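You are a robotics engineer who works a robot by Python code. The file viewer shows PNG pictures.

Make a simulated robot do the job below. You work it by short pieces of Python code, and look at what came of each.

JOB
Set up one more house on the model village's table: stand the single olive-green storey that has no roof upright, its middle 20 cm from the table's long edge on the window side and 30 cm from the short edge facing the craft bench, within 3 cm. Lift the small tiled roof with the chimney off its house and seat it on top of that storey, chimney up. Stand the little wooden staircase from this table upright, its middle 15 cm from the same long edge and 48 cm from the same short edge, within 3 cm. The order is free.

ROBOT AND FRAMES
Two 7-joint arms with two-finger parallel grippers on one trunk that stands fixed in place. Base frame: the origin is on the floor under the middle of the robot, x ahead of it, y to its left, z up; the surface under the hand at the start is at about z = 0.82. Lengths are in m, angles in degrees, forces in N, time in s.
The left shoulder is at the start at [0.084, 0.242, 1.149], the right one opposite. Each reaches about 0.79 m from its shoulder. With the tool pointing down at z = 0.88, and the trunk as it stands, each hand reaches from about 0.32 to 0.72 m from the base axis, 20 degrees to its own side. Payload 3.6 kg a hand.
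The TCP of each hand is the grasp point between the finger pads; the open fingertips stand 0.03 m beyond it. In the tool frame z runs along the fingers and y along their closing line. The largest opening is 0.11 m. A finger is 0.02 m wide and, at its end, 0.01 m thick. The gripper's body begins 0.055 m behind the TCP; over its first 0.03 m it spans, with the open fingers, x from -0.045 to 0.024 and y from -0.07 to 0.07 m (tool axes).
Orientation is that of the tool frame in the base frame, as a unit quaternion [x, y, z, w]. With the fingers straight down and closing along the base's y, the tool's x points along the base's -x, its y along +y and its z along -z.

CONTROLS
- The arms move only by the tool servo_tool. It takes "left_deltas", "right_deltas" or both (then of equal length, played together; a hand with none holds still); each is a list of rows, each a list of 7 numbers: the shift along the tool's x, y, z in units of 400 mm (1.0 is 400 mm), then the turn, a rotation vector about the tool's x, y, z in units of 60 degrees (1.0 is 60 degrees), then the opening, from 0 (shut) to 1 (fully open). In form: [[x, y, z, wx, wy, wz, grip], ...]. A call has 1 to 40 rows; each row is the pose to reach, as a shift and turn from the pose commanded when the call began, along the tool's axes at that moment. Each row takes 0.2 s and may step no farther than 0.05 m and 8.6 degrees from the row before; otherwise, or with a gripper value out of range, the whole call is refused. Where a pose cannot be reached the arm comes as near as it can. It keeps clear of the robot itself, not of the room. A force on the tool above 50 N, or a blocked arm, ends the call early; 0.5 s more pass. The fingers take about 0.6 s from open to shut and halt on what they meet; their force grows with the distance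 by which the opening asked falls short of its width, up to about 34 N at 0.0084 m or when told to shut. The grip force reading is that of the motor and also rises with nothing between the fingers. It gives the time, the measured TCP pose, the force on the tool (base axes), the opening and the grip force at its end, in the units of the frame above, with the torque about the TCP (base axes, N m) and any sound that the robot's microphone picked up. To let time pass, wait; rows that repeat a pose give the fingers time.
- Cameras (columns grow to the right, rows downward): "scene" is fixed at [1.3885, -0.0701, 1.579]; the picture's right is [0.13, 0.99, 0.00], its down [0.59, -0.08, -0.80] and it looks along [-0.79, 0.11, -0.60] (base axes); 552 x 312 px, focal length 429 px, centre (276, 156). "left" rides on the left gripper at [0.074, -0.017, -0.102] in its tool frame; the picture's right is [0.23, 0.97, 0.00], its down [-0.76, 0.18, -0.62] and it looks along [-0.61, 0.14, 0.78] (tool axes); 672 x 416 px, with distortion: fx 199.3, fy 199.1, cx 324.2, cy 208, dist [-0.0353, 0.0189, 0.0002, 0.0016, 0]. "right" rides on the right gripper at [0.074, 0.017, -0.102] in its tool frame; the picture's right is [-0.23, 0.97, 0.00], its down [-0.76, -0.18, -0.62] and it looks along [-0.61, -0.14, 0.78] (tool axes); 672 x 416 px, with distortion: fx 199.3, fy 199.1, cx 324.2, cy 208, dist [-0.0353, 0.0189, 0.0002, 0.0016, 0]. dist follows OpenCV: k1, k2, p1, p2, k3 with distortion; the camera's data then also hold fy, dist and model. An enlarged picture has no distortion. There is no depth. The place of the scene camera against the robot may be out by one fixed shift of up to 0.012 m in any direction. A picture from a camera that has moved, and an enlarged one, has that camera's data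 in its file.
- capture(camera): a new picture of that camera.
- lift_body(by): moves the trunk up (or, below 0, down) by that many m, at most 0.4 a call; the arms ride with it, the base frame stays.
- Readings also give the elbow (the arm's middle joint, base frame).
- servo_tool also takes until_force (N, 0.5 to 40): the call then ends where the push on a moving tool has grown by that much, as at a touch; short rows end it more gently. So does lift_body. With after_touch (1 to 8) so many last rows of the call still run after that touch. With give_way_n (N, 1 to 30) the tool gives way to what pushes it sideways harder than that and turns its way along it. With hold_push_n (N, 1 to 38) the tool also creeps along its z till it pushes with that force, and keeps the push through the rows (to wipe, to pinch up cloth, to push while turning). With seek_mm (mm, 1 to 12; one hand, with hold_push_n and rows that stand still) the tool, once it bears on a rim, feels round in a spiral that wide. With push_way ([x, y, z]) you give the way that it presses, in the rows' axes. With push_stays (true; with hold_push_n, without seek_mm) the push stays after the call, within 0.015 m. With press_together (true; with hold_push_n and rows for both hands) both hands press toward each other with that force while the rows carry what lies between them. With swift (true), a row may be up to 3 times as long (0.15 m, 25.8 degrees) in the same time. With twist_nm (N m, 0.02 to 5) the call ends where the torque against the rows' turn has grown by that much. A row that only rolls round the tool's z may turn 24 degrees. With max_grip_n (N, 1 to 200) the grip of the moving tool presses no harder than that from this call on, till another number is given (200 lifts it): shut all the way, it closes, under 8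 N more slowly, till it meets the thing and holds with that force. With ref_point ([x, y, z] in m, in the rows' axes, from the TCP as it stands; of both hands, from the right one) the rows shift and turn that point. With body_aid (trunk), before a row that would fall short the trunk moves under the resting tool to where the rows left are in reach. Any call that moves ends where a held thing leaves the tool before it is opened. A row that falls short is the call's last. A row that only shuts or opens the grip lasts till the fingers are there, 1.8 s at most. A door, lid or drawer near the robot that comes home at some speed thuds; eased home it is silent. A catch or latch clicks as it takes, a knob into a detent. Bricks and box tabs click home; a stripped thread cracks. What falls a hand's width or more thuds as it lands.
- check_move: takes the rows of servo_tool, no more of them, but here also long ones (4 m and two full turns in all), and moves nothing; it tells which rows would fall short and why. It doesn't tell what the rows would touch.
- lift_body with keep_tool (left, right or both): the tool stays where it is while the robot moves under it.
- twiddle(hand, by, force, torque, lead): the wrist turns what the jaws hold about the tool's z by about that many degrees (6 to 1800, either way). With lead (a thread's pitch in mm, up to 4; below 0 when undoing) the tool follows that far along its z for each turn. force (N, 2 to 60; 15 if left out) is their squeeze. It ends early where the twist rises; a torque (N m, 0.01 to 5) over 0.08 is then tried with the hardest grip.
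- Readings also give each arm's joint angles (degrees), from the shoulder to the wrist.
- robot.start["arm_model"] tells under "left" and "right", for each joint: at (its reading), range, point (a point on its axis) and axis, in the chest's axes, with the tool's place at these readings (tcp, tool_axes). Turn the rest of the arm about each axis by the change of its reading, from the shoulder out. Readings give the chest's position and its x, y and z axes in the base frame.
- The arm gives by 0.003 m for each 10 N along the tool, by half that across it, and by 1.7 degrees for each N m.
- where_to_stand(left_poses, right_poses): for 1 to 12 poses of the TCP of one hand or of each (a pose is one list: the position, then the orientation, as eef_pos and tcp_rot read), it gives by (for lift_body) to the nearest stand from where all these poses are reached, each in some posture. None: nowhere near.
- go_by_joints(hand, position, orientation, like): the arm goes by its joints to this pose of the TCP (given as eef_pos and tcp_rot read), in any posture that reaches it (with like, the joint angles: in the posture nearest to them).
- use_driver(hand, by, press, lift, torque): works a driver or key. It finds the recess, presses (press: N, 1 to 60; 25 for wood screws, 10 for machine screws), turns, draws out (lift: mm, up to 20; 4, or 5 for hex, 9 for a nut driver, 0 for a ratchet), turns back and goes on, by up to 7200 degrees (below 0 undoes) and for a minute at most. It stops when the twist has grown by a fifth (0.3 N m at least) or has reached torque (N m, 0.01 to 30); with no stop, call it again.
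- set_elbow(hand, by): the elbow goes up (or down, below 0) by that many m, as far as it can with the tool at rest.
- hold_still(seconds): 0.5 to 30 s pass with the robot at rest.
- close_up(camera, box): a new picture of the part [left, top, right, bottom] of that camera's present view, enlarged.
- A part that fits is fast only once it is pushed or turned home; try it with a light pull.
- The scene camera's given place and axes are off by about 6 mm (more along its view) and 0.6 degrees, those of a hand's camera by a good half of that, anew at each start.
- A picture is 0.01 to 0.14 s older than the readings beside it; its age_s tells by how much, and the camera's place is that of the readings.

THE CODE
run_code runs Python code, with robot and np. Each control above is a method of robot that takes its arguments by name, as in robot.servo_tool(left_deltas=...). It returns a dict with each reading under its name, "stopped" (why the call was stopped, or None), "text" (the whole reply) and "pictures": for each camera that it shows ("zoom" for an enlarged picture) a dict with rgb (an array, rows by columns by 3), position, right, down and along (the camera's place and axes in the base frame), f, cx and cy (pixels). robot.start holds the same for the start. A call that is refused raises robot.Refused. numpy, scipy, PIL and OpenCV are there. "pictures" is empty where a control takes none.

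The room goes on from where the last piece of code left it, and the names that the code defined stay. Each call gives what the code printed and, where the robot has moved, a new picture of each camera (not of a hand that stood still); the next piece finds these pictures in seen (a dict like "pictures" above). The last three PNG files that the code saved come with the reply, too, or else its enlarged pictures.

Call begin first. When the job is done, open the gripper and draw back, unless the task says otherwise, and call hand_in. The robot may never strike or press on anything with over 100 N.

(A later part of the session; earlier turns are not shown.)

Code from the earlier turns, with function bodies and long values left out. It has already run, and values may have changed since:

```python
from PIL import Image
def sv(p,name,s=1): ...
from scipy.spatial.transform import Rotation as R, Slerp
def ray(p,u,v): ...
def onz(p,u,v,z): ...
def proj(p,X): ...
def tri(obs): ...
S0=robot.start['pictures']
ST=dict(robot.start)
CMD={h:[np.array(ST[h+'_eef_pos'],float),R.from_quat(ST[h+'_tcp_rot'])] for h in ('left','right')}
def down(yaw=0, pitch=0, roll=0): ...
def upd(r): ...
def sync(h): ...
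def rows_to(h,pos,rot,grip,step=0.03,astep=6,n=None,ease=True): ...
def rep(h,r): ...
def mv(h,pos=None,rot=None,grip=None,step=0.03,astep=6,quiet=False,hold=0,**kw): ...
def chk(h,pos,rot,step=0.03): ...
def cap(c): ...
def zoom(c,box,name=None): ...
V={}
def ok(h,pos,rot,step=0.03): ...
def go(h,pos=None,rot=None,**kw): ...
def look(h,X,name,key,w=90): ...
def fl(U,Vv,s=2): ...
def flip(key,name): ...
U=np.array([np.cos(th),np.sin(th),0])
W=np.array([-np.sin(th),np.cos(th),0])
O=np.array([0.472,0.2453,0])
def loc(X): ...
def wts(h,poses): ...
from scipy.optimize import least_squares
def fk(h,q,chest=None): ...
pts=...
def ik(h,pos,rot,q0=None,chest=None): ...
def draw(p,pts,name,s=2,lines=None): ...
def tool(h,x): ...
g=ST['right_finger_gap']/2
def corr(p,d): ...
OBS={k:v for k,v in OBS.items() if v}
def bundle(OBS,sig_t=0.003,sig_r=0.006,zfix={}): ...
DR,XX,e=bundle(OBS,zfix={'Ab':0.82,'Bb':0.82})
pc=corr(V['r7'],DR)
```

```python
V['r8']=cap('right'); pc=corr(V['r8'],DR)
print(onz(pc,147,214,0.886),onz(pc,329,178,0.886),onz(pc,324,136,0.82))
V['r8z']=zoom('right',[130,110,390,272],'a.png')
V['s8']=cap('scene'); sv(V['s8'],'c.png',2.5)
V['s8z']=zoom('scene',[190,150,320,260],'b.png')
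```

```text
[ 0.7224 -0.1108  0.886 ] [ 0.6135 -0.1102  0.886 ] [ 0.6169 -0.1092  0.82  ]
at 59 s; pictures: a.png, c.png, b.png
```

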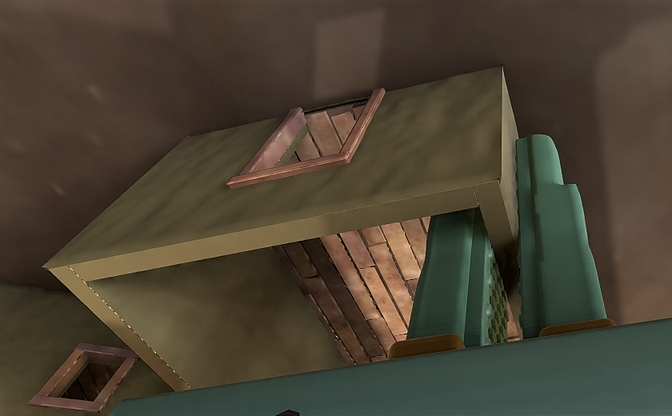

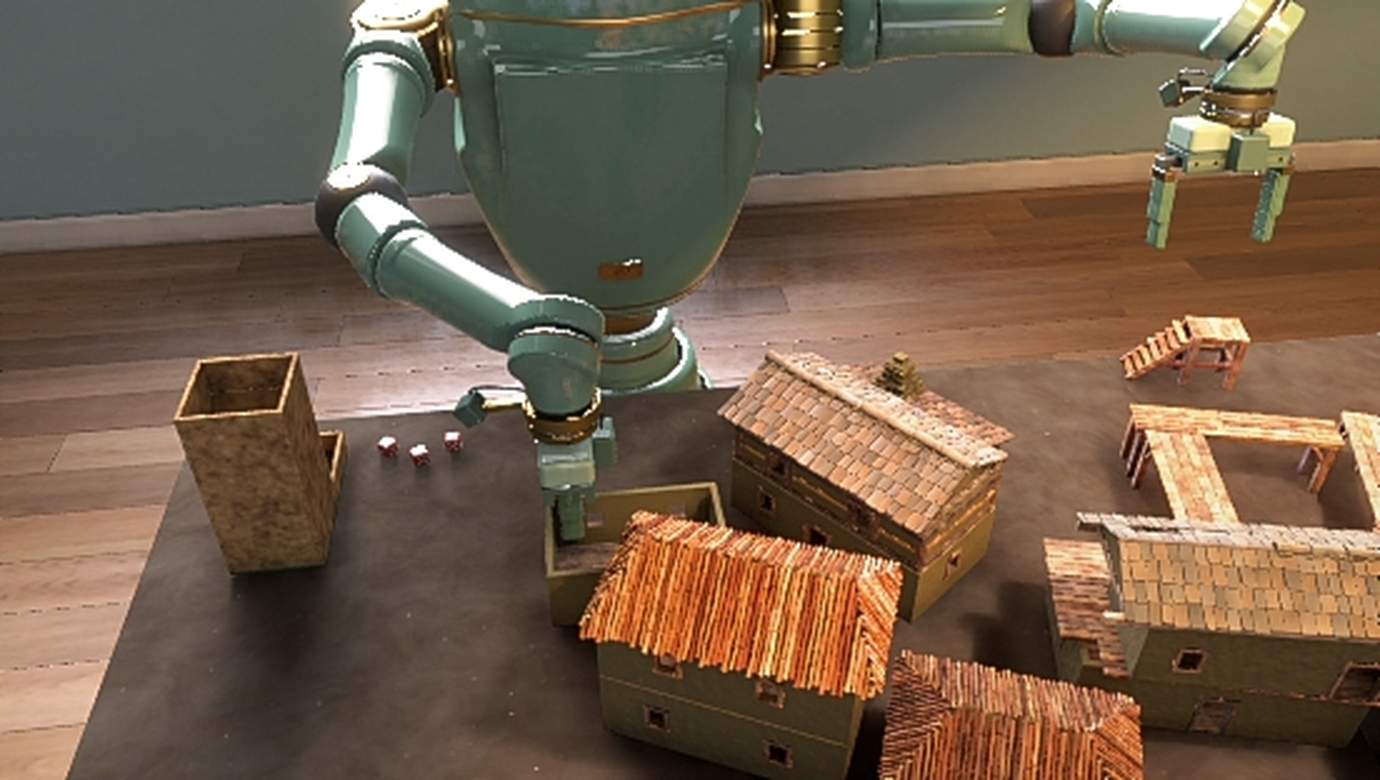

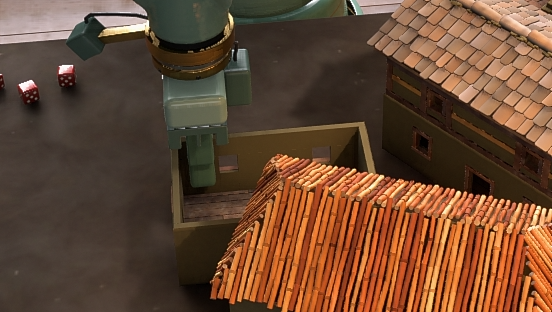

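```python
r=mv('right',grip=0.3,hold=2)
r=go('right',[0.6193,-0.086,0.96],step=0.02)
V['r9']=cap('right'); pc=corr(V['r9'],DR)
box=lambda c,hx,hy,z:[np.array([c[0]+sx*hx,c[1]+sy*hy,z]) for sx,sy in((-1,-1),(1,-1),(1,1),(-1,1))]
def loop(ps): return [(ps[i],ps[(i+1)%len(ps)]) for i in range(len(ps))]
draw(pc,[],'a.png',lines=loop(box([0.6689,-0.0265],0.0525,0.0825,0.886)))
print('tall roof corner',tri([(S0['scene'],287,165),(corr(V['r4'],DR),401,97)]),tri([(corr(V['r2'],DR),501,59),(corr(V['r4'],DR),401,97)]))
```

```text
right t 59.8 pos [0.6205, -0.0853, 0.8713] F [0.4, 0.3, -0.9] T [-0.03, -0.03, 0.01] gap 0.0334 gf 0.1 J [89.4, 9.7, -83.9, 54.4, 111.5, -105.1, -12.2]  
   > right joints allow a turn about the tool's z of: [210.0, -160.0]
right t 61.3 pos [0.6216, -0.0846, 0.9603] F [-0.7, -1.2, -0.3] T [-0.01, 0.02, -0.02] gap 0.0334 gf 0.1 J [97.9, 10.4, -82.1, 56.5, 122.2, -116.1, -5.3]  
   > right joints allow a turn about the tool's z of: [200.0, -180.0]
tall roof corner (array([0.58  , 0.0657, 0.9375]), [0.0009, 0.0009]) (array([0.5784, 0.0638, 0.9388]), [0.001, 0.001])
at 61 s; pictures: scene, right, a.png
```

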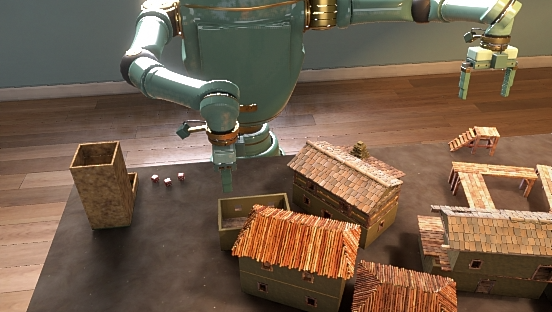

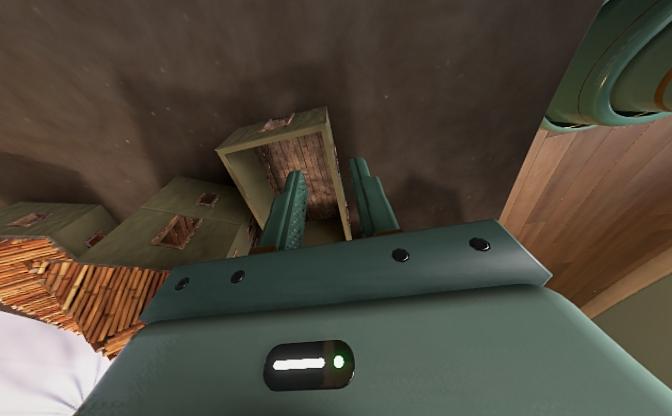

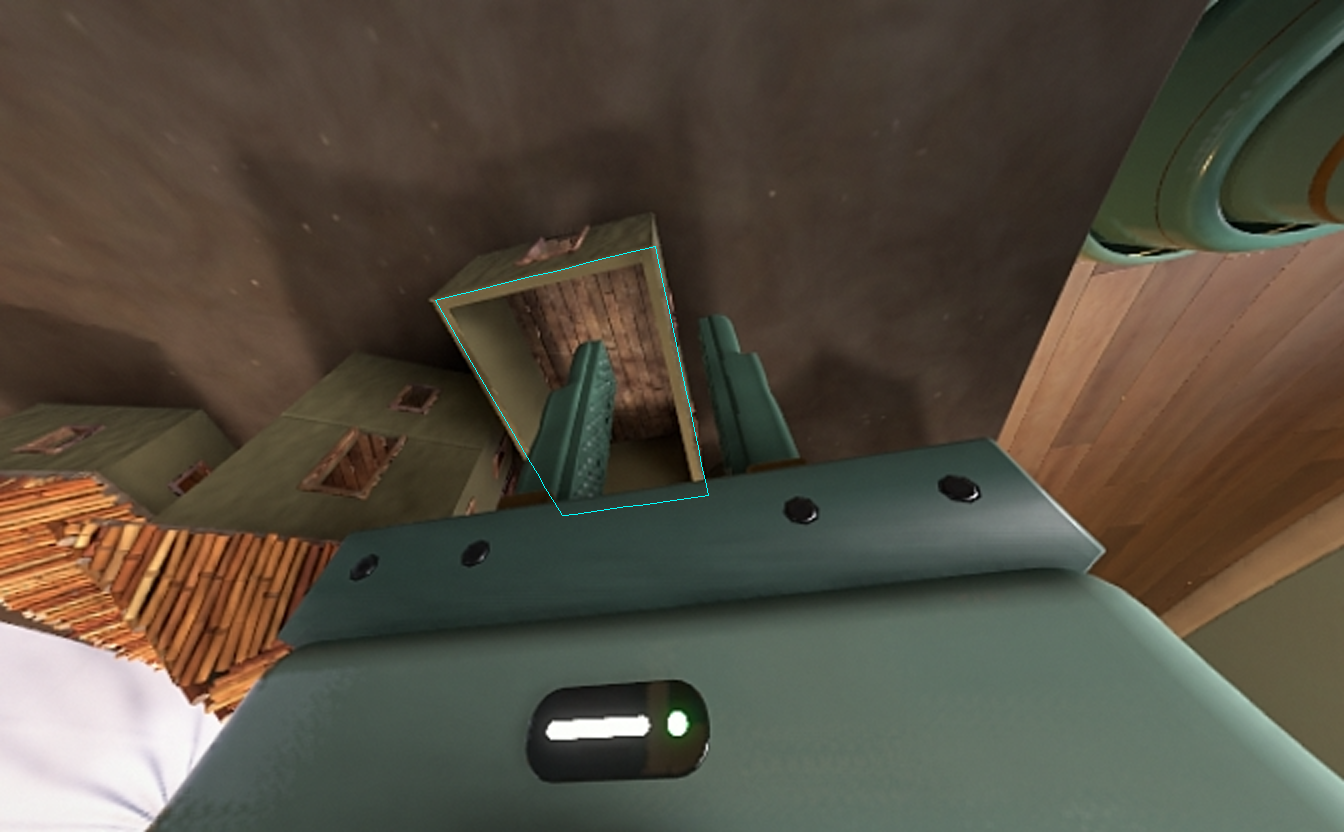

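```python
sync('right')
r=go('right',[0.6193,-0.029,0.95],down(90,0),step=0.02)
sync('right')
r=mv('right',[0.6193,-0.029,0.872],down(90,0),step=0.01,until_force=4)
```

```text
right t 62.5 pos [0.6187, -0.0301, 0.9479] F [-0.1, -0.8, -0.2] T [-0.03, 0.01, 0.0] gap 0.0334 gf 0.1 J [97.1, 1.2, -82.2, 48.3, 119.8, -114.3, -5.8]  
   > right joints allow a turn about the tool's z of: [200.0, -170.0]
right t 66.0 pos [0.6197, -0.029, 0.8723] F [0.5, -0.1, -0.4] T [-0.02, -0.03, -0.01] gap 0.0334 gf 0.0 J [90.6, -0.4, -85.3, 44.3, 112.0, -103.9, -13.0]  
   > right joints allow a turn about the tool's z of: [190.0, -160.0]
at 66 s; pictures: scene, right
```

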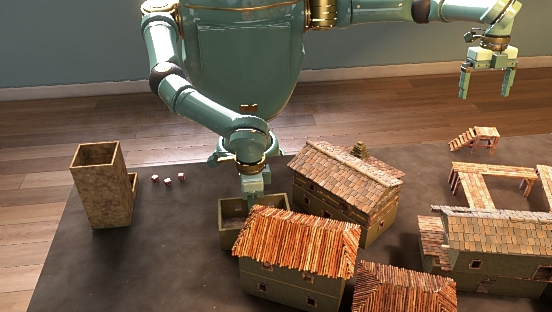

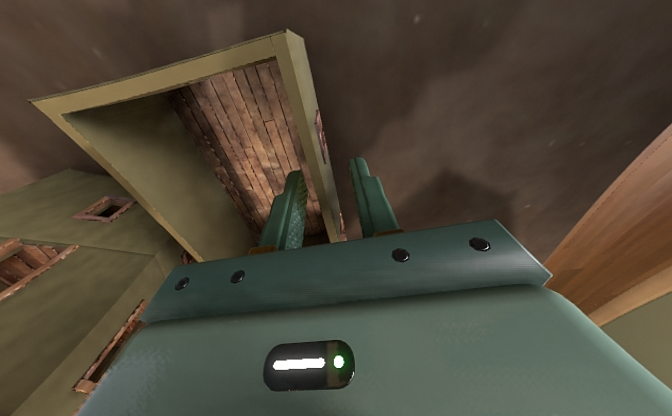

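```python
r=mv('right',grip=0.0,hold=3,max_grip_n=25)
V['r10']=cap('right')
r=mv('right',[0.6193,-0.029,0.892],step=0.007,hold=3)
V['r11']=cap('right')
Image.fromarray(np.vstack([V['r10']['rgb'],V['r11']['rgb']])).save('a.png')
```

```text
right t 67.8 pos [0.6196, -0.0293, 0.8727] F [0.0, 0.5, 0.0] T [-0.09, 0.01, -0.03] gap 0.0054 gf 20.9 J [90.6, -0.2, -85.2, 44.5, 112.1, -103.9, -12.6]  
   > right joints allow a turn about the tool's z of: [190.0, -160.0]
right t 69.4 pos [0.619, -0.0297, 0.8934] F [0.5, -0.5, 0.4] T [-0.02, 0.02, 0.01] gap 0.0054 gf 21.6 J [92.4, 0.5, -84.4, 46.2, 114.2, -106.6, -10.4]  
   > right joints allow a turn about the tool's z of: [190.0, -160.0]
at 69 s; pictures: scene, right, a.png
```

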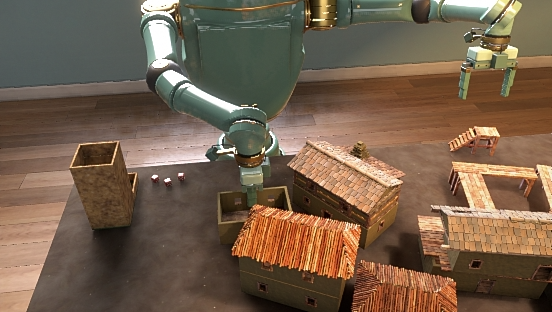

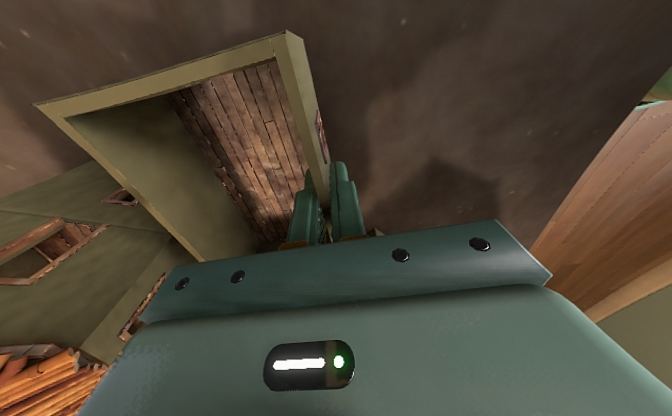

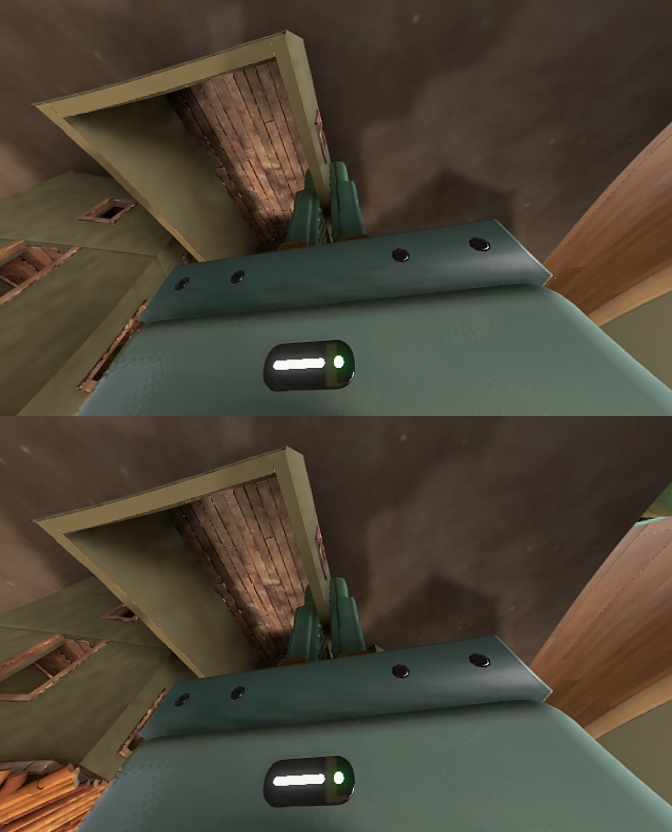

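```python
r=go('right',[0.565,-0.09,0.897],down(90,0),step=0.015)
r=go('right',[0.565,-0.11,0.897],down(0,0),step=0.015,astep=4)
sync('right')
r=go('right',[0.5775,-0.1532,0.892],down(0,0),step=0.012,hold=2)
```

```text
right t 71.0 pos [0.5629, -0.0894, 0.8974] F [0.5, -0.3, -0.7] T [-0.01, 0.04, 0.0] gap 0.0054 gf 20.1 J [92.1, 19.8, -86.3, 78.2, 116.5, -107.8, 2.9]  
   > right joints allow a turn about the tool's z of: [200.0, -190.0]
right t 75.9 pos [0.5642, -0.1073, 0.8977] F [-0.3, 0.3, -1.1] T [0.01, -0.04, 0.02] gap 0.0054 gf 21.1 J [100.4, 22.4, -99.3, 80.0, 120.6, -96.3, 86.8]  
   > right joints allow a turn about the tool's z of: [110.0, -280.0]
right t 77.4 pos [0.5769, -0.1542, 0.8941] F [-0.4, -0.2, -0.5] T [-0.03, -0.02, 0.01] gap 0.0054 gf 20.7 J [99.5, 27.3, -98.6, 78.8, 120.1, -97.0, 80.9]  
   > right joints allow a turn about the tool's z of: [110.0, -280.0]
at 77 s; pictures: scene, right
```

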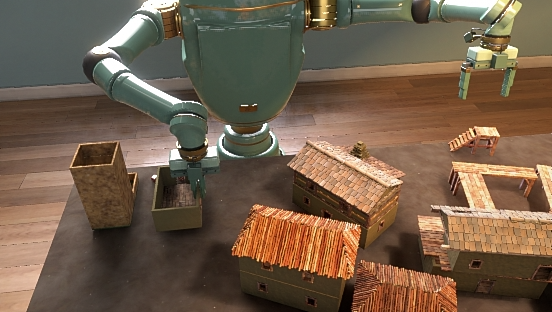

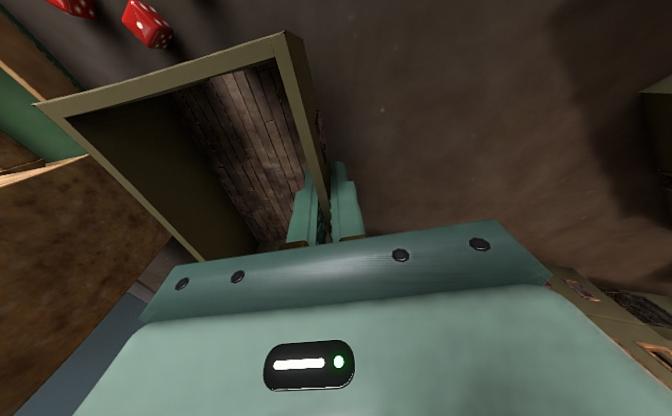

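```python
pc=corr(V['r1'],DR)
DICE=[onz(pc,*uv,0.828) for uv in [(295,139),(314,145),(329,131)]]; print(DICE)
if max(d[0] for d in DICE)<0.478:
    sync('right')
    r=mv('right',[0.5775,-0.1532,0.879],down(0,0),step=0.005)
    r=mv('right',[0.5775,-0.1532,0.868],down(0,0),step=0.0015,until_force=3)
```

```text
[array([ 0.4497, -0.2808,  0.828 ]), array([ 0.4696, -0.2462,  0.828 ]), array([ 0.4492, -0.2107,  0.828 ])]
right t 78.7 pos [0.5775, -0.1551, 0.8772] F [-0.6, -0.1, -0.4] T [0.01, -0.01, 0.05] gap 0.0054 gf 20.5 J [98.1, 26.7, -100.0, 77.8, 118.1, -94.1, 79.8]  
   > right joints allow a turn about the tool's z of: [110.0, -260.0]
  !! off by 0.0061 0.3
right t 80.4 pos [0.5775, -0.1547, 0.8739] F [-0.2, -0.8, 0.2] T [0.02, 0.06, -0.01] gap 0.0054 gf 21.1 J [97.7, 26.6, -100.0, 77.6, 117.6, -93.7, 79.6] STOP: stopped in row 6 (right hand): the force on the tool changed by as much as was asked; the commanded pose now lies on the row's line, as far along as the tool got
   > right joints allow a turn about the tool's z of: [110.0, -260.0]
   > stopped in row 6 (right hand): the force on the tool changed by as much as was asked; the commanded pose now lies on the row's line, as far along as the tool got
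at 80 s; pictures: scene, right
```

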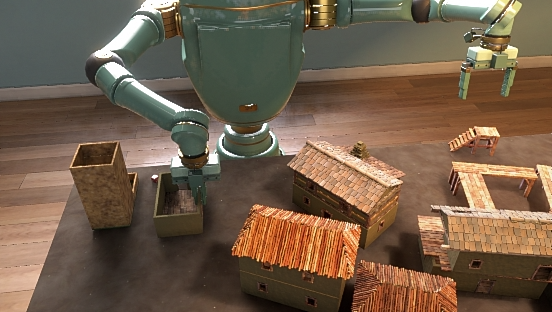

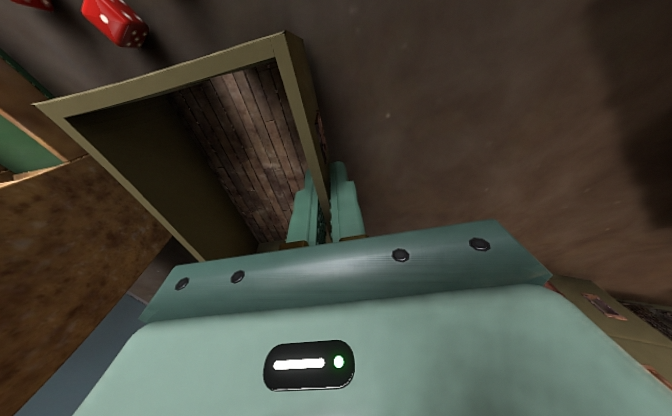

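```python
r=mv('right',grip=0.15,hold=2)
r=mv('right',grip=0.3,hold=1)
r=go('right',CMD['right'][0]+[0,0,0.08],step=0.02)
r=go('right',[0.56,-0.19,1.06],down(0,0),grip=0.6)
look('right',[0.58,-0.2025,0.87],'a.png','r12',130)
draw(corr(V['r12z'],DR),[],'a.png',lines=loop(box([0.58,-0.2025],0.0825,0.0525,0.886)))
```

```text
right t 81.3 pos [0.577, -0.1545, 0.8734] F [-0.4, 0.4, -0.9] T [0.0, 0.0, -0.05] gap 0.0164 gf 0.1 J [97.6, 26.6, -100.0, 77.7, 117.6, -93.6, 79.7]  
   > right joints allow a turn about the tool's z of: [110.0, -260.0]
right t 82.1 pos [0.5773, -0.1547, 0.8733] F [-0.2, -0.1, 0.1] T [-0.02, -0.02, 0.02] gap 0.0324 gf 0.1 J [97.7, 26.8, -100.0, 77.9, 117.6, -93.7, 79.7]  
   > right joints allow a turn about the tool's z of: [110.0, -260.0]
right t 83.3 pos [0.5782, -0.1535, 0.9532] F [-0.4, 0.6, -0.2] T [0.0, 0.05, 0.02] gap 0.0324 gf 0.0 J [106.4, 27.6, -98.9, 80.0, 127.7, -102.2, 83.7]  
   > right joints allow a turn about the tool's z of: [110.0, -290.0]
right t 84.6 pos [0.5592, -0.1895, 1.0588] F [-1.2, -0.1, 0.5] T [-0.01, 0.01, 0.03] gap 0.0659 gf 0.1 J [119.4, 33.4, -99.0, 83.7, 142.6, -113.9, 87.2]  
   > right joints allow a turn about the tool's z of: [110.0, -290.0]
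at 85 s; pictures: scene, right, a.png
```

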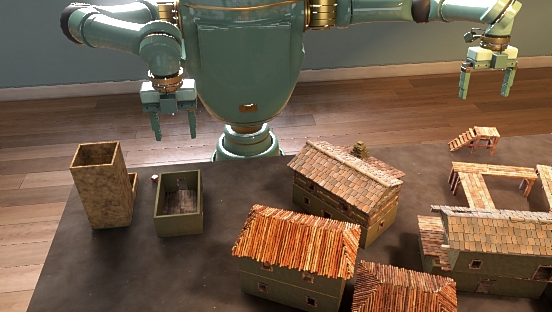

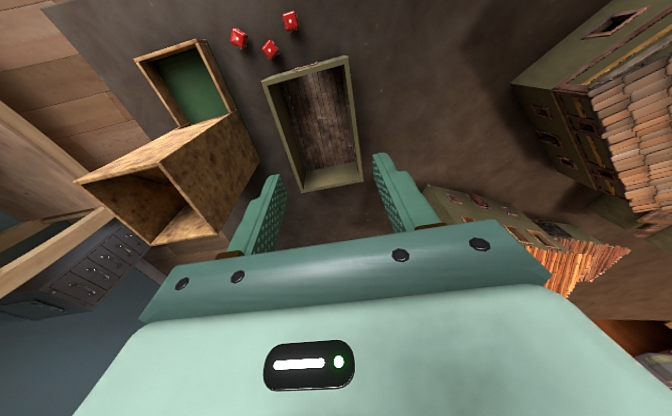

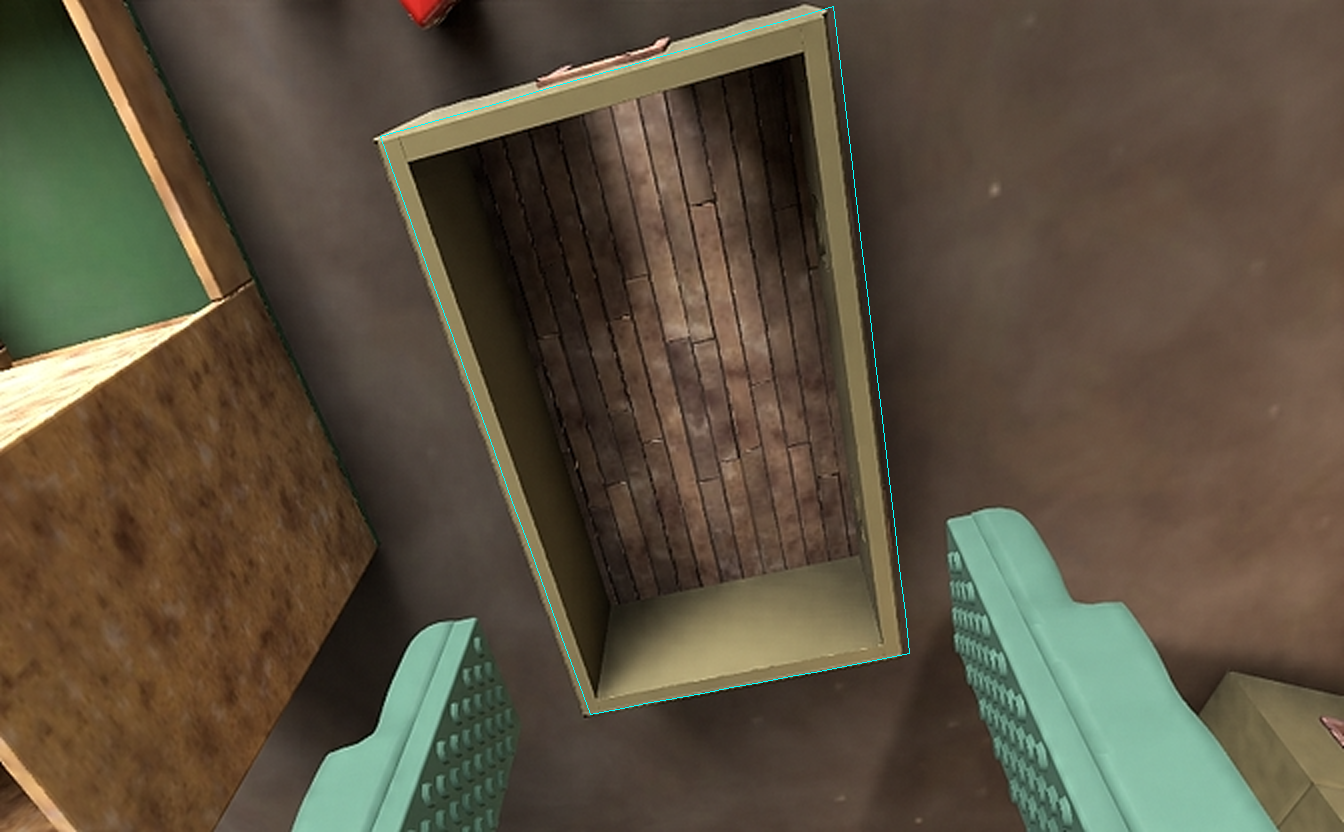

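```python
a,b=corr(V['r5z'],DR),corr(V['r6z'],DR)
RP={
'annex_top_lo':[(a,*fl(341,603)),(b,*fl(484,630))],
'annex_top_hi':[(a,*fl(775,506)),(b,*fl(925,508))],
'wedge_bot_hi':[(a,*fl(764,511)),(b,*fl(919,513))],
'roof_top_hi':[(a,*fl(738,340)),(b,*fl(914,338))],
'eave_n':[(a,*fl(263,615)),(b,*fl(423,653))],
'big_eave_n':[(a,*fl(701,276)),(b,*fl(920,274))],
'big_beam':[(a,*fl(743,314)),(b,*fl(952,312))],
'big_eave_f':[(a,*fl(665,140)),(b,*fl(577,114))],
'chim_top_lo':[(a,*fl(427,226)),(b,*fl(487,210))],
'chim_top_hi':[(a,*fl(478,215)),(b,*fl(543,202))],
'chim_4_lobot':[(a,*fl(409,356)),(b,*fl(484,357))],
'chim_4_hibot':[(a,*fl(524,332)),(b,*fl(602,329))],
'chim_base_lo':[(a,*fl(385,477)),(b,*fl(471,488))],
'door_tl':[(a,*fl(504,686)),(b,*fl(654,708))],
'door_tr':[(a,*fl(668,649)),(b,*fl(820,660))],
}
RX={}
for k,o in RP.items():
    X,e=tri(o); RX[k]=X; print(k,X,loc(X),e)
r=go('right',[0.50,-0.20,1.10],down(0,0))
r=go('left',[0.46,0.42,1.08],down(-20,10))
r=go('left',[0.517,0.264,1.04],down(-52.5,0),grip=0.5)
look('left',[0.52,0.264,0.92],'a.png','l5',150); sv(V['l5z'],'a.png',2)
```

```text
annex_top_lo [0.4646 0.251  0.8867] [-0.0024  0.009   0.8867] [0.0002, 0.0002]
annex_top_hi [0.5144 0.1849 0.8879] [-0.0031 -0.0738  0.8879] [0.0003, 0.0003]
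wedge_bot_hi [0.5113 0.1854 0.8884] [-0.0053 -0.0715  0.8884] [0.0004, 0.0004]
roof_top_hi [0.5055 0.1806 0.9232] [-0.0128 -0.0717  0.9232] [0.0002, 0.0002]
eave_n [0.4503 0.254  0.8911] [-0.012   0.0201  0.8911] [0.0, 0.0]
big_eave_n [0.4896 0.1749 0.9394] [-0.0289 -0.0665  0.9394] [0.0002, 0.0002]
big_beam [0.4959 0.172  0.9308] [-0.0257 -0.0727  0.9308] [0.0003, 0.0003]
big_eave_f [0.6765 0.316  0.9403] [ 0.2052 -0.0684  0.9403] [0.0006, 0.0006]
chim_top_lo [0.5144 0.2651 0.9472] [ 0.0457 -0.0101  0.9472] [0.0009, 0.0009]
chim_top_hi [0.52   0.2547 0.9474] [ 0.0438 -0.0217  0.9474] [0.0004, 0.0004]
chim_4_lobot [0.5021 0.2641 0.9211] [ 0.0353 -0.0033  0.9211] [0.0002, 0.0002]
chim_4_hibot [0.5178 0.2449 0.9212] [ 0.0361 -0.0282  0.9212] [0.0002, 0.0002]
chim_base_lo [0.4917 0.2657 0.8987] [0.028  0.0042 0.8987] [0.0002, 0.0002]
door_tl [0.4802 0.229  0.8655] [-0.0034 -0.0179  0.8655] [0.0003, 0.0003]
door_tr [0.4987 0.2038 0.866 ] [-0.0041 -0.0492  0.866 ] [0.0003, 0.0003]
right t 85.6 pos [0.5, -0.1988, 1.099] F [-0.1, -0.2, -0.3] T [-0.01, -0.01, 0.01] gap 0.0659 gf 0.1 J [128.0, 40.3, -100.6, 97.6, 149.9, -116.2, 95.2]  
   > right joints allow a turn about the tool's z of: [110.0, -300.0]
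left t 87.4 pos [0.4594, 0.4188, 1.0803] F [0.0, -0.3, 0.0] T [-0.02, 0.0, -0.01] gap 0.1104 gf 0.2 J [115.8, 77.7, -84.3, 105.8, 139.5, -122.3, 51.4]  
   > left joints allow a turn about the tool's z of: [230.0, -120.0]
left t 89.0 pos [0.5173, 0.2613, 1.0405] F [-0.2, 0.2, 0.1] T [-0.02, 0.03, 0.04] gap 0.0556 gf 0.1 J [114.8, 49.3, -91.4, 98.3, 141.4, -120.5, 38.0]  
   > left joints allow a turn about the tool's z of: [240.0, -160.0]
at 89 s; pictures: scene, right, left, a.png
```

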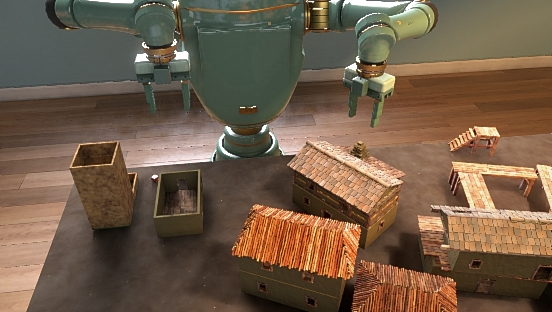

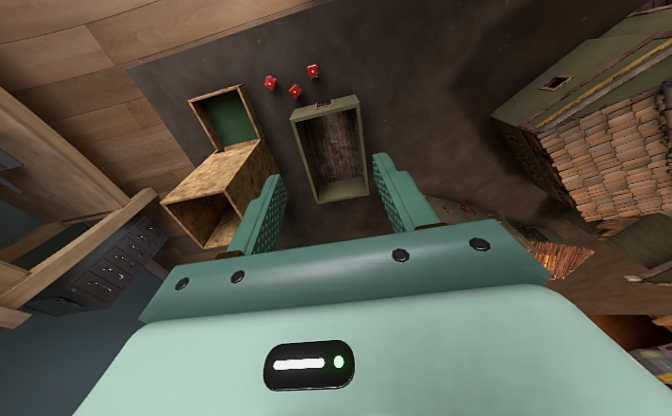

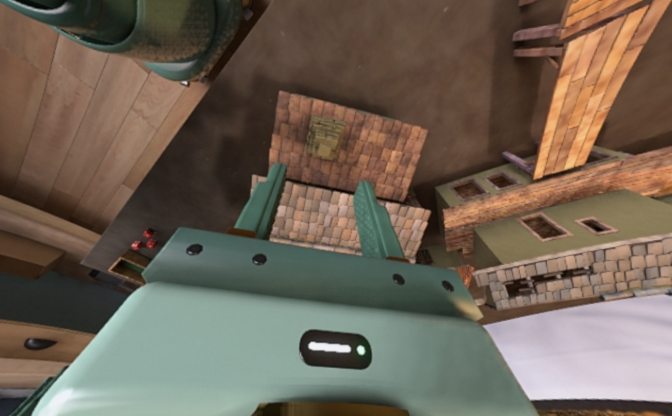

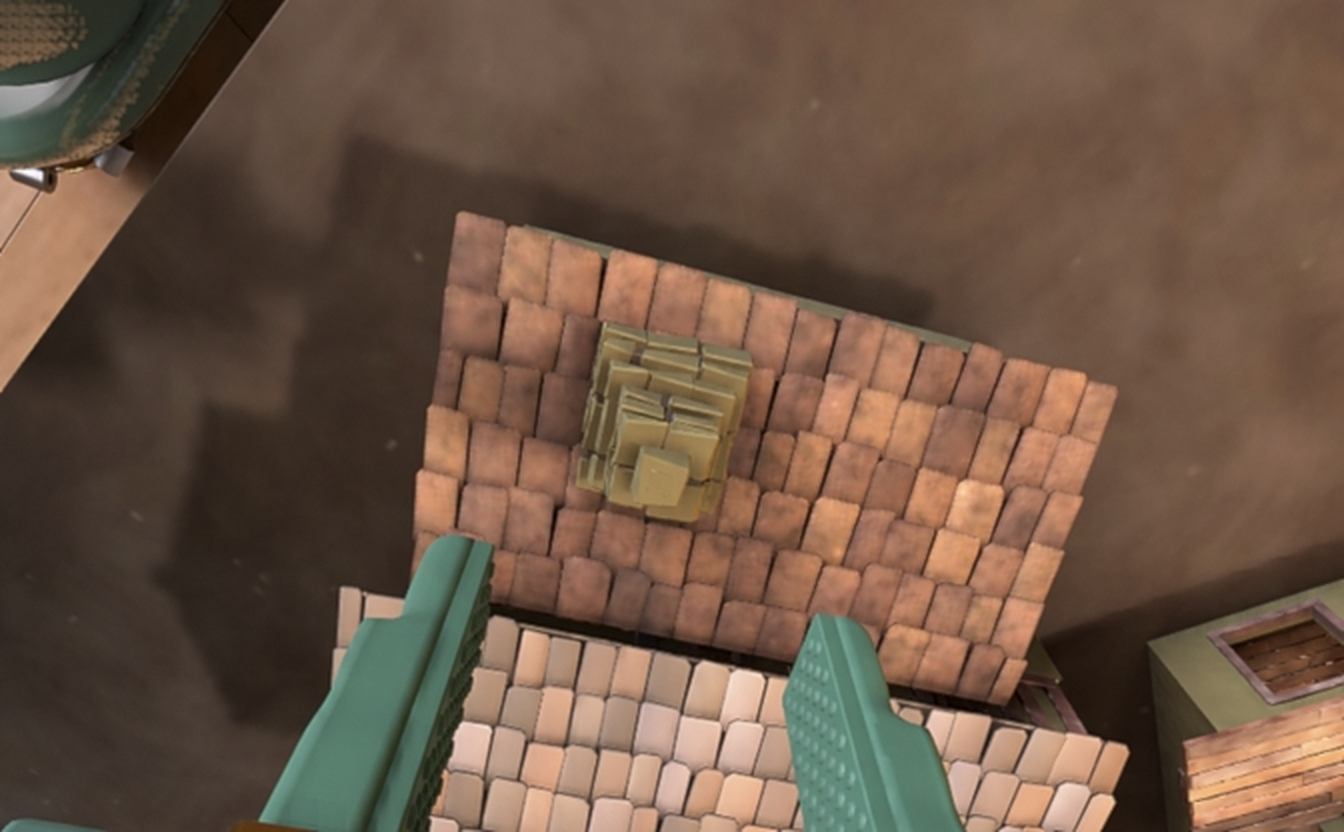

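```python
h2=lambda a,b:((a+0.5)/2-0.5,(b+0.5)/2-0.5)
OBL={
'eave_n':[(V['l1z'],381,39),(V['l2z'],235,59),(V['l3z'],487,126),(V['l5z'],*h2(458,212))],
'eave_f':[(V['l1z'],497,368),(V['l2z'],559,223),(V['l3z'],443,299),(V['l5z'],*h2(1118,388))],
'chim':[(V['l1z'],360,244),(V['l2z'],324,248),(V['l3z'],401,278),(V['l5z'],*h2(660,482))],
'big_eave_n':[(V['l1z'],174,121),(V['l2z'],171,231),(V['l3z'],300,179),(V['l5z'],*h2(340,588))],
'big_eave_f':[(V['l2z'],517,351),(V['l5z'],*h2(1129,746)),(V['l3z'],335,353)],
'chim_base_lo':[(V['l1z'],385,152),(V['l2z'],314,134),(V['l5z'],*h2(604,323)),(V['l3z'],444,191)],
'door_tl':[(V['l3z'],414,100),(V['l3z'],414,100)],
'door_tr':[(V['l3z'],357,100),(V['l3z'],357,100)],
}
def bundle2(OBS,known,sig_t=0.003,sig_r=0.006):
    ks=list(OBS); X0=np.array([known[k] if k in known else tri(OBS[k])[0] for k in ks])
    def f(x):
        d=x[:6]; X=x[6:].reshape(-1,3); res=[]
        for k,Xk in zip(ks,X):
            for p,u,v in OBS[k]:
                o,dr=ray(corr(p,d),u,v); res+=list(np.cross(dr,Xk-o)/0.0007)
            if k in known: res+=list((Xk-known[k])/0.002)
        return np.r_[res,d[:3]/sig_t,d[3:]/sig_r]
    s=least_squares(f,np.r_[np.zeros(6),X0.ravel()],x_scale=0.001)
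    return s.x[:6],dict(zip(ks,s.x[6:].reshape(-1,3))),np.sqrt(np.mean(s.fun**2))
DL,XL,e=bundle2(OBL,{k:RX[k] for k in ['eave_n','big_eave_n','big_eave_f','door_tl','door_tr']}); print(DL,e)
for k,v in XL.items(): print(k,v,loc(v))
pc=corr(V['l5z'],DL)
for uv,z in [((622,420),0.940),((719,438),0.940),((606,500),0.940),((696,521),0.940),((622,388),0.928),((724,410),0.928)]:
    print(loc(onz(pc,*h2(*uv),z)))
g=ST['left_finger_gap']/2
draw(pc,[tool('left',[sx*0.01,sy*g,0.03]) for sx in(-1,1) for sy in (-1,1)]+list(XL.values()),'a.png')
```

```text
[ 0.004  -0.0028 -0.0055  0.0018 -0.0077 -0.0075] 0.7132758072490033
eave_n [0.4496 0.2537 0.8927] [-0.0126  0.0203  0.8927]
eave_f [0.5954 0.3642 0.8921] [0.1703 0.0192 0.8921]
chim [0.5191 0.2622 0.9451] [ 0.0476 -0.0153  0.9451]
big_eave_n [0.4899 0.177  0.94  ] [-0.0274 -0.0651  0.94  ]
big_eave_f [0.6772 0.3164 0.9357] [ 0.2061 -0.0685  0.9357]
chim_base_lo [0.4911 0.266  0.8988] [0.0277 0.0048 0.8988]
door_tl [0.48   0.2305 0.8662] [-0.0027 -0.0167  0.8662]
door_tr [0.4984 0.2058 0.8667] [-0.0031 -0.0474  0.8667]
[ 0.0355 -0.0049  0.94  ]
[ 0.0586 -0.0037  0.94  ]
[ 0.0356 -0.025   0.94  ]
[ 0.0586 -0.0253  0.94  ]
[ 0.0342 -0.0014  0.928 ]
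[ 0.0596 -0.0008  0.928 ]
at 89 s; pictures: a.png
```

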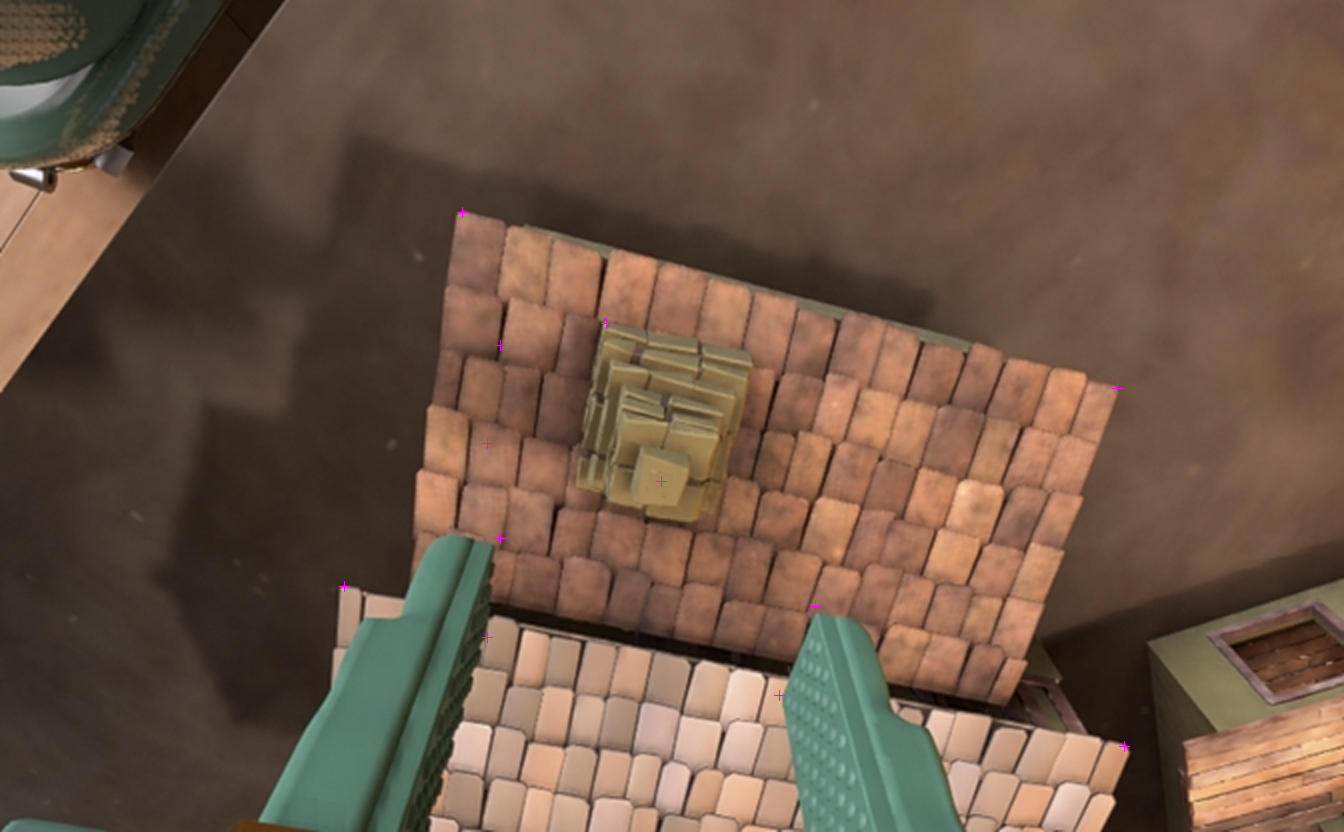

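```python
CH=O+0.047*U-0.0165*W; CH[2]=0.9525; print(CH)
sync('left')
r=go('left',CH+[0,0,0.035],down(-52.8),step=0.015)
sync('left')
r=mv('left',CH,down(-52.8),step=0.006,until_force=3)
look('left',CH-[0,0,0.02],'a.png','l6',130)
look('scene',CH-[0,0,0.02],'b.png','s6',50)
print(ST['left_tcp_rot'],down(-52.8).as_quat())
```

```text
[0.5193 0.2608 0.9525]
left t 90.8 pos [0.5167, 0.2615, 0.9893] F [-0.3, -0.3, -0.5] T [-0.01, 0.0, 0.01] gap 0.0556 gf 0.0 J [107.1, 50.4, -90.5, 100.2, 132.2, -114.1, 35.0]  
   > left joints allow a turn about the tool's z of: [240.0, -160.0]
left t 92.8 pos [0.5209, 0.2603, 0.9531] F [0.0, 0.5, -0.3] T [0.0, 0.0, 0.01] gap 0.0556 gf 0.1 J [102.1, 50.2, -90.3, 100.1, 126.2, -110.1, 32.6]  
   > left joints allow a turn about the tool's z of: [230.0, -160.0]
[0.445, 0.895, 0.001, 0.0] [0.4446 0.8957 0.     0.    ]
at 93 s; pictures: scene, left, a.png, b.png
```

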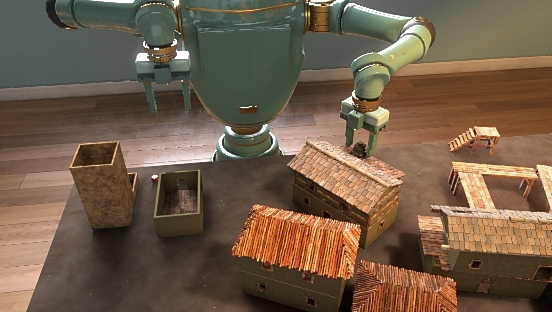

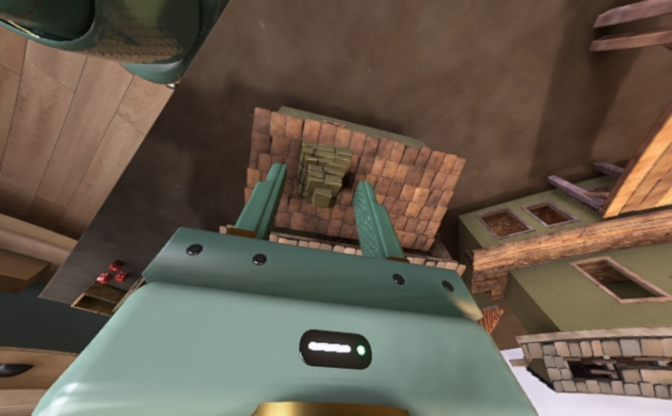

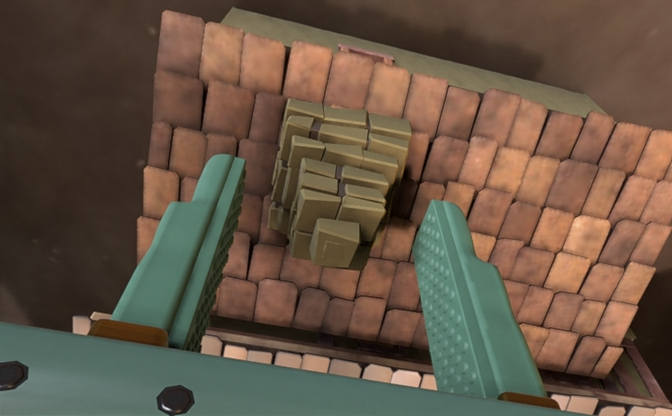

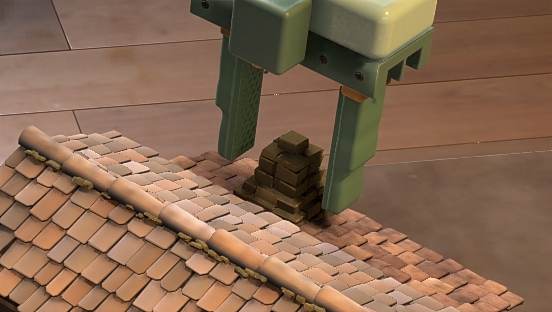

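```python
r=go('right',[0.44,-0.05,1.08],down(25,30))
r=go('right',[0.40,0.07,0.99],down(40,50))
look('right',[0.50,0.225,0.91],'a.png','r13',75); flip('r13z','a.png')
r=mv('left',grip=0.0,hold=4,max_grip_n=20)
look('right',[0.50,0.225,0.91],'b.png','r14',75); flip('r14z','b.png')
```

```text
right t 94.6 pos [0.4394, -0.0494, 1.0794] F [0.5, 0.3, -0.1] T [0.0, -0.03, -0.02] gap 0.0659 gf 0.0 J [122.5, 31.5, -89.1, 126.6, 111.5, -94.6, 101.7]  
   > right joints allow a turn about the tool's z of: [80.0, -300.0]
right t 96.3 pos [0.3998, 0.0712, 0.9884] F [0.0, 0.8, -0.3] T [-0.01, -0.01, 0.06] gap 0.0659 gf 0.0 J [101.4, 13.7, -96.6, 132.0, 63.7, -93.4, 114.3]  
   > right joints allow a turn about the tool's z of: [110.0, -360.0]
left t 98.7 pos [0.5208, 0.2602, 0.9533] F [0.8, 0.5, 2.3] T [-0.01, -0.01, 0.04] gap 0.0252 gf 20.1 J [101.9, 49.9, -90.9, 99.7, 125.9, -109.3, 32.1]  
   > left joints allow a turn about the tool's z of: [230.0, -160.0]
at 99 s; pictures: scene, right, left, a.png, b.png
```

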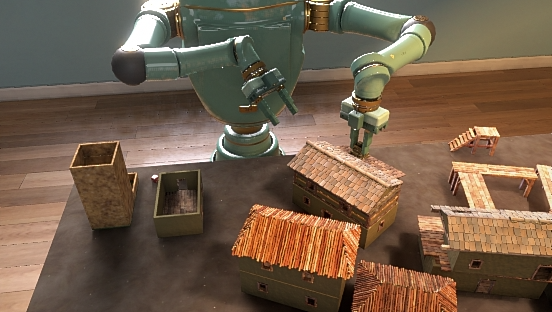

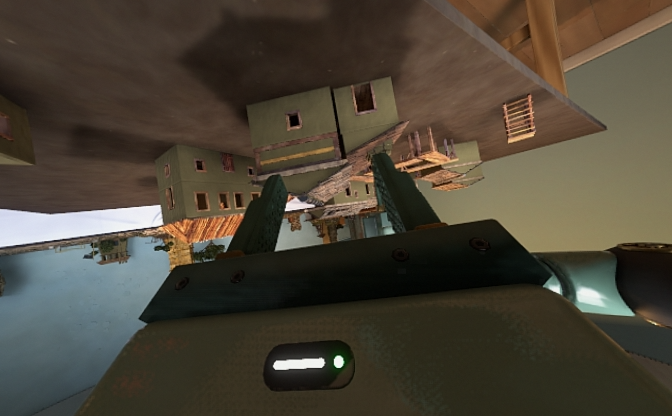

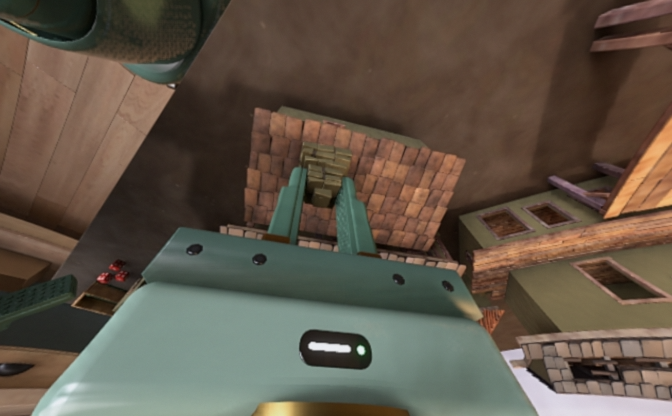

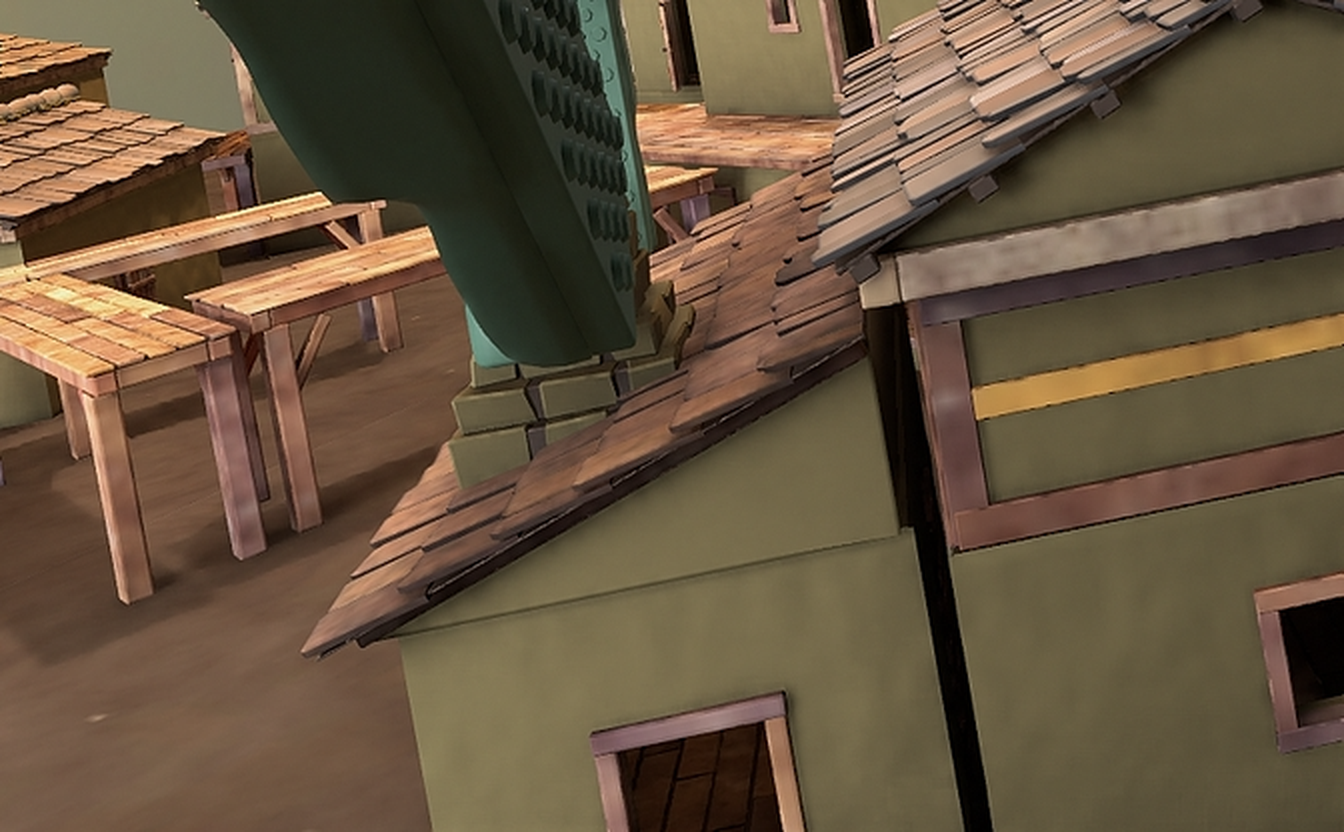

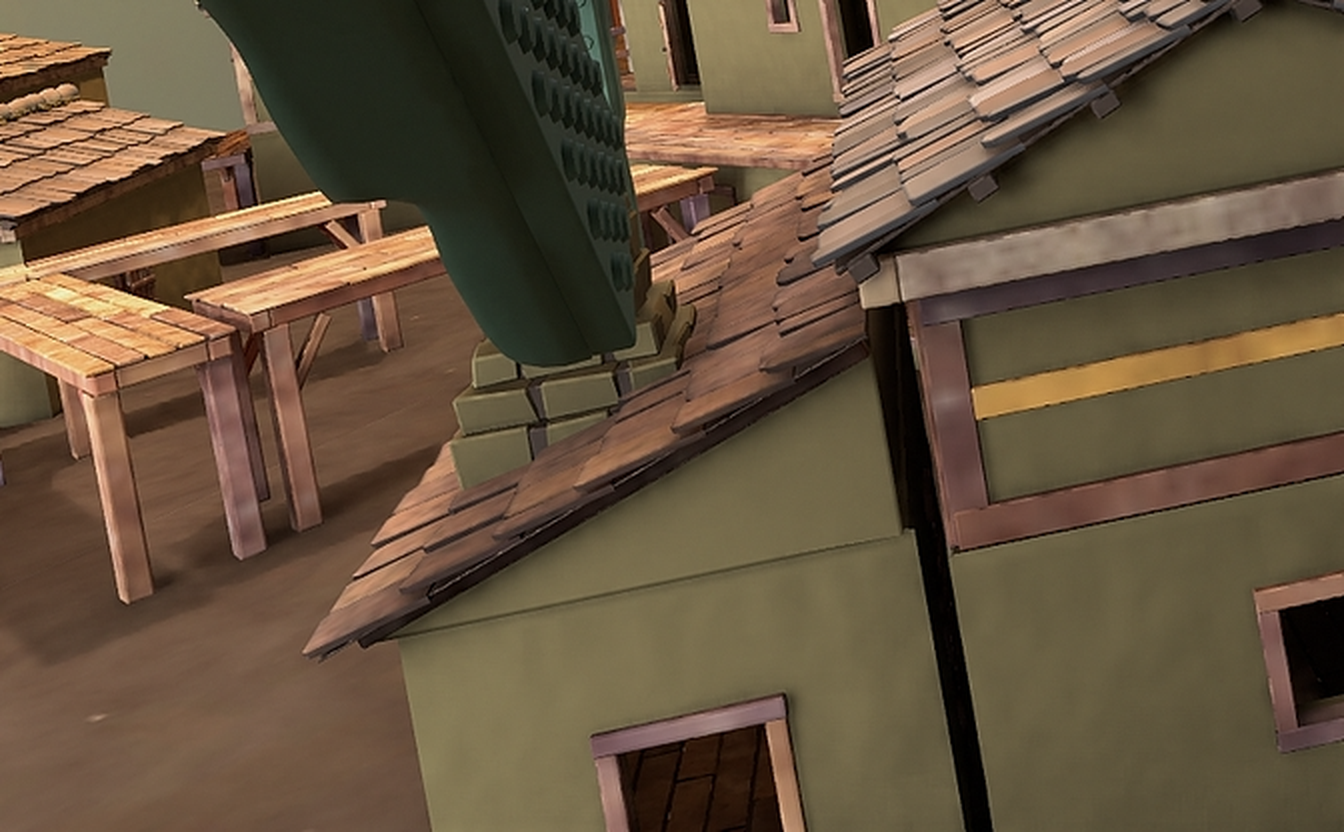

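```python
r=mv('right',grip=1.0,quiet=True,hold=1)
sync('left')
r=mv('left',CMD['left'][0]+[0,0,0.005]+0.002*W,step=0.0015,hold=3)
look('right',[0.50,0.225,0.91],'b.png','r15',75); flip('r15z','b.png')
```

```text
left t 101.2 pos [0.5197, 0.2629, 0.9571] F [0.2, 0.4, -0.7] T [0.05, 0.02, 0.0] gap 0.0252 gf 19.9 J [102.6, 50.1, -90.9, 99.6, 126.7, -110.0, 32.1]  
   > left joints allow a turn about the tool's z of: [230.0, -160.0]
at 101 s; pictures: scene, right, left, b.png
```

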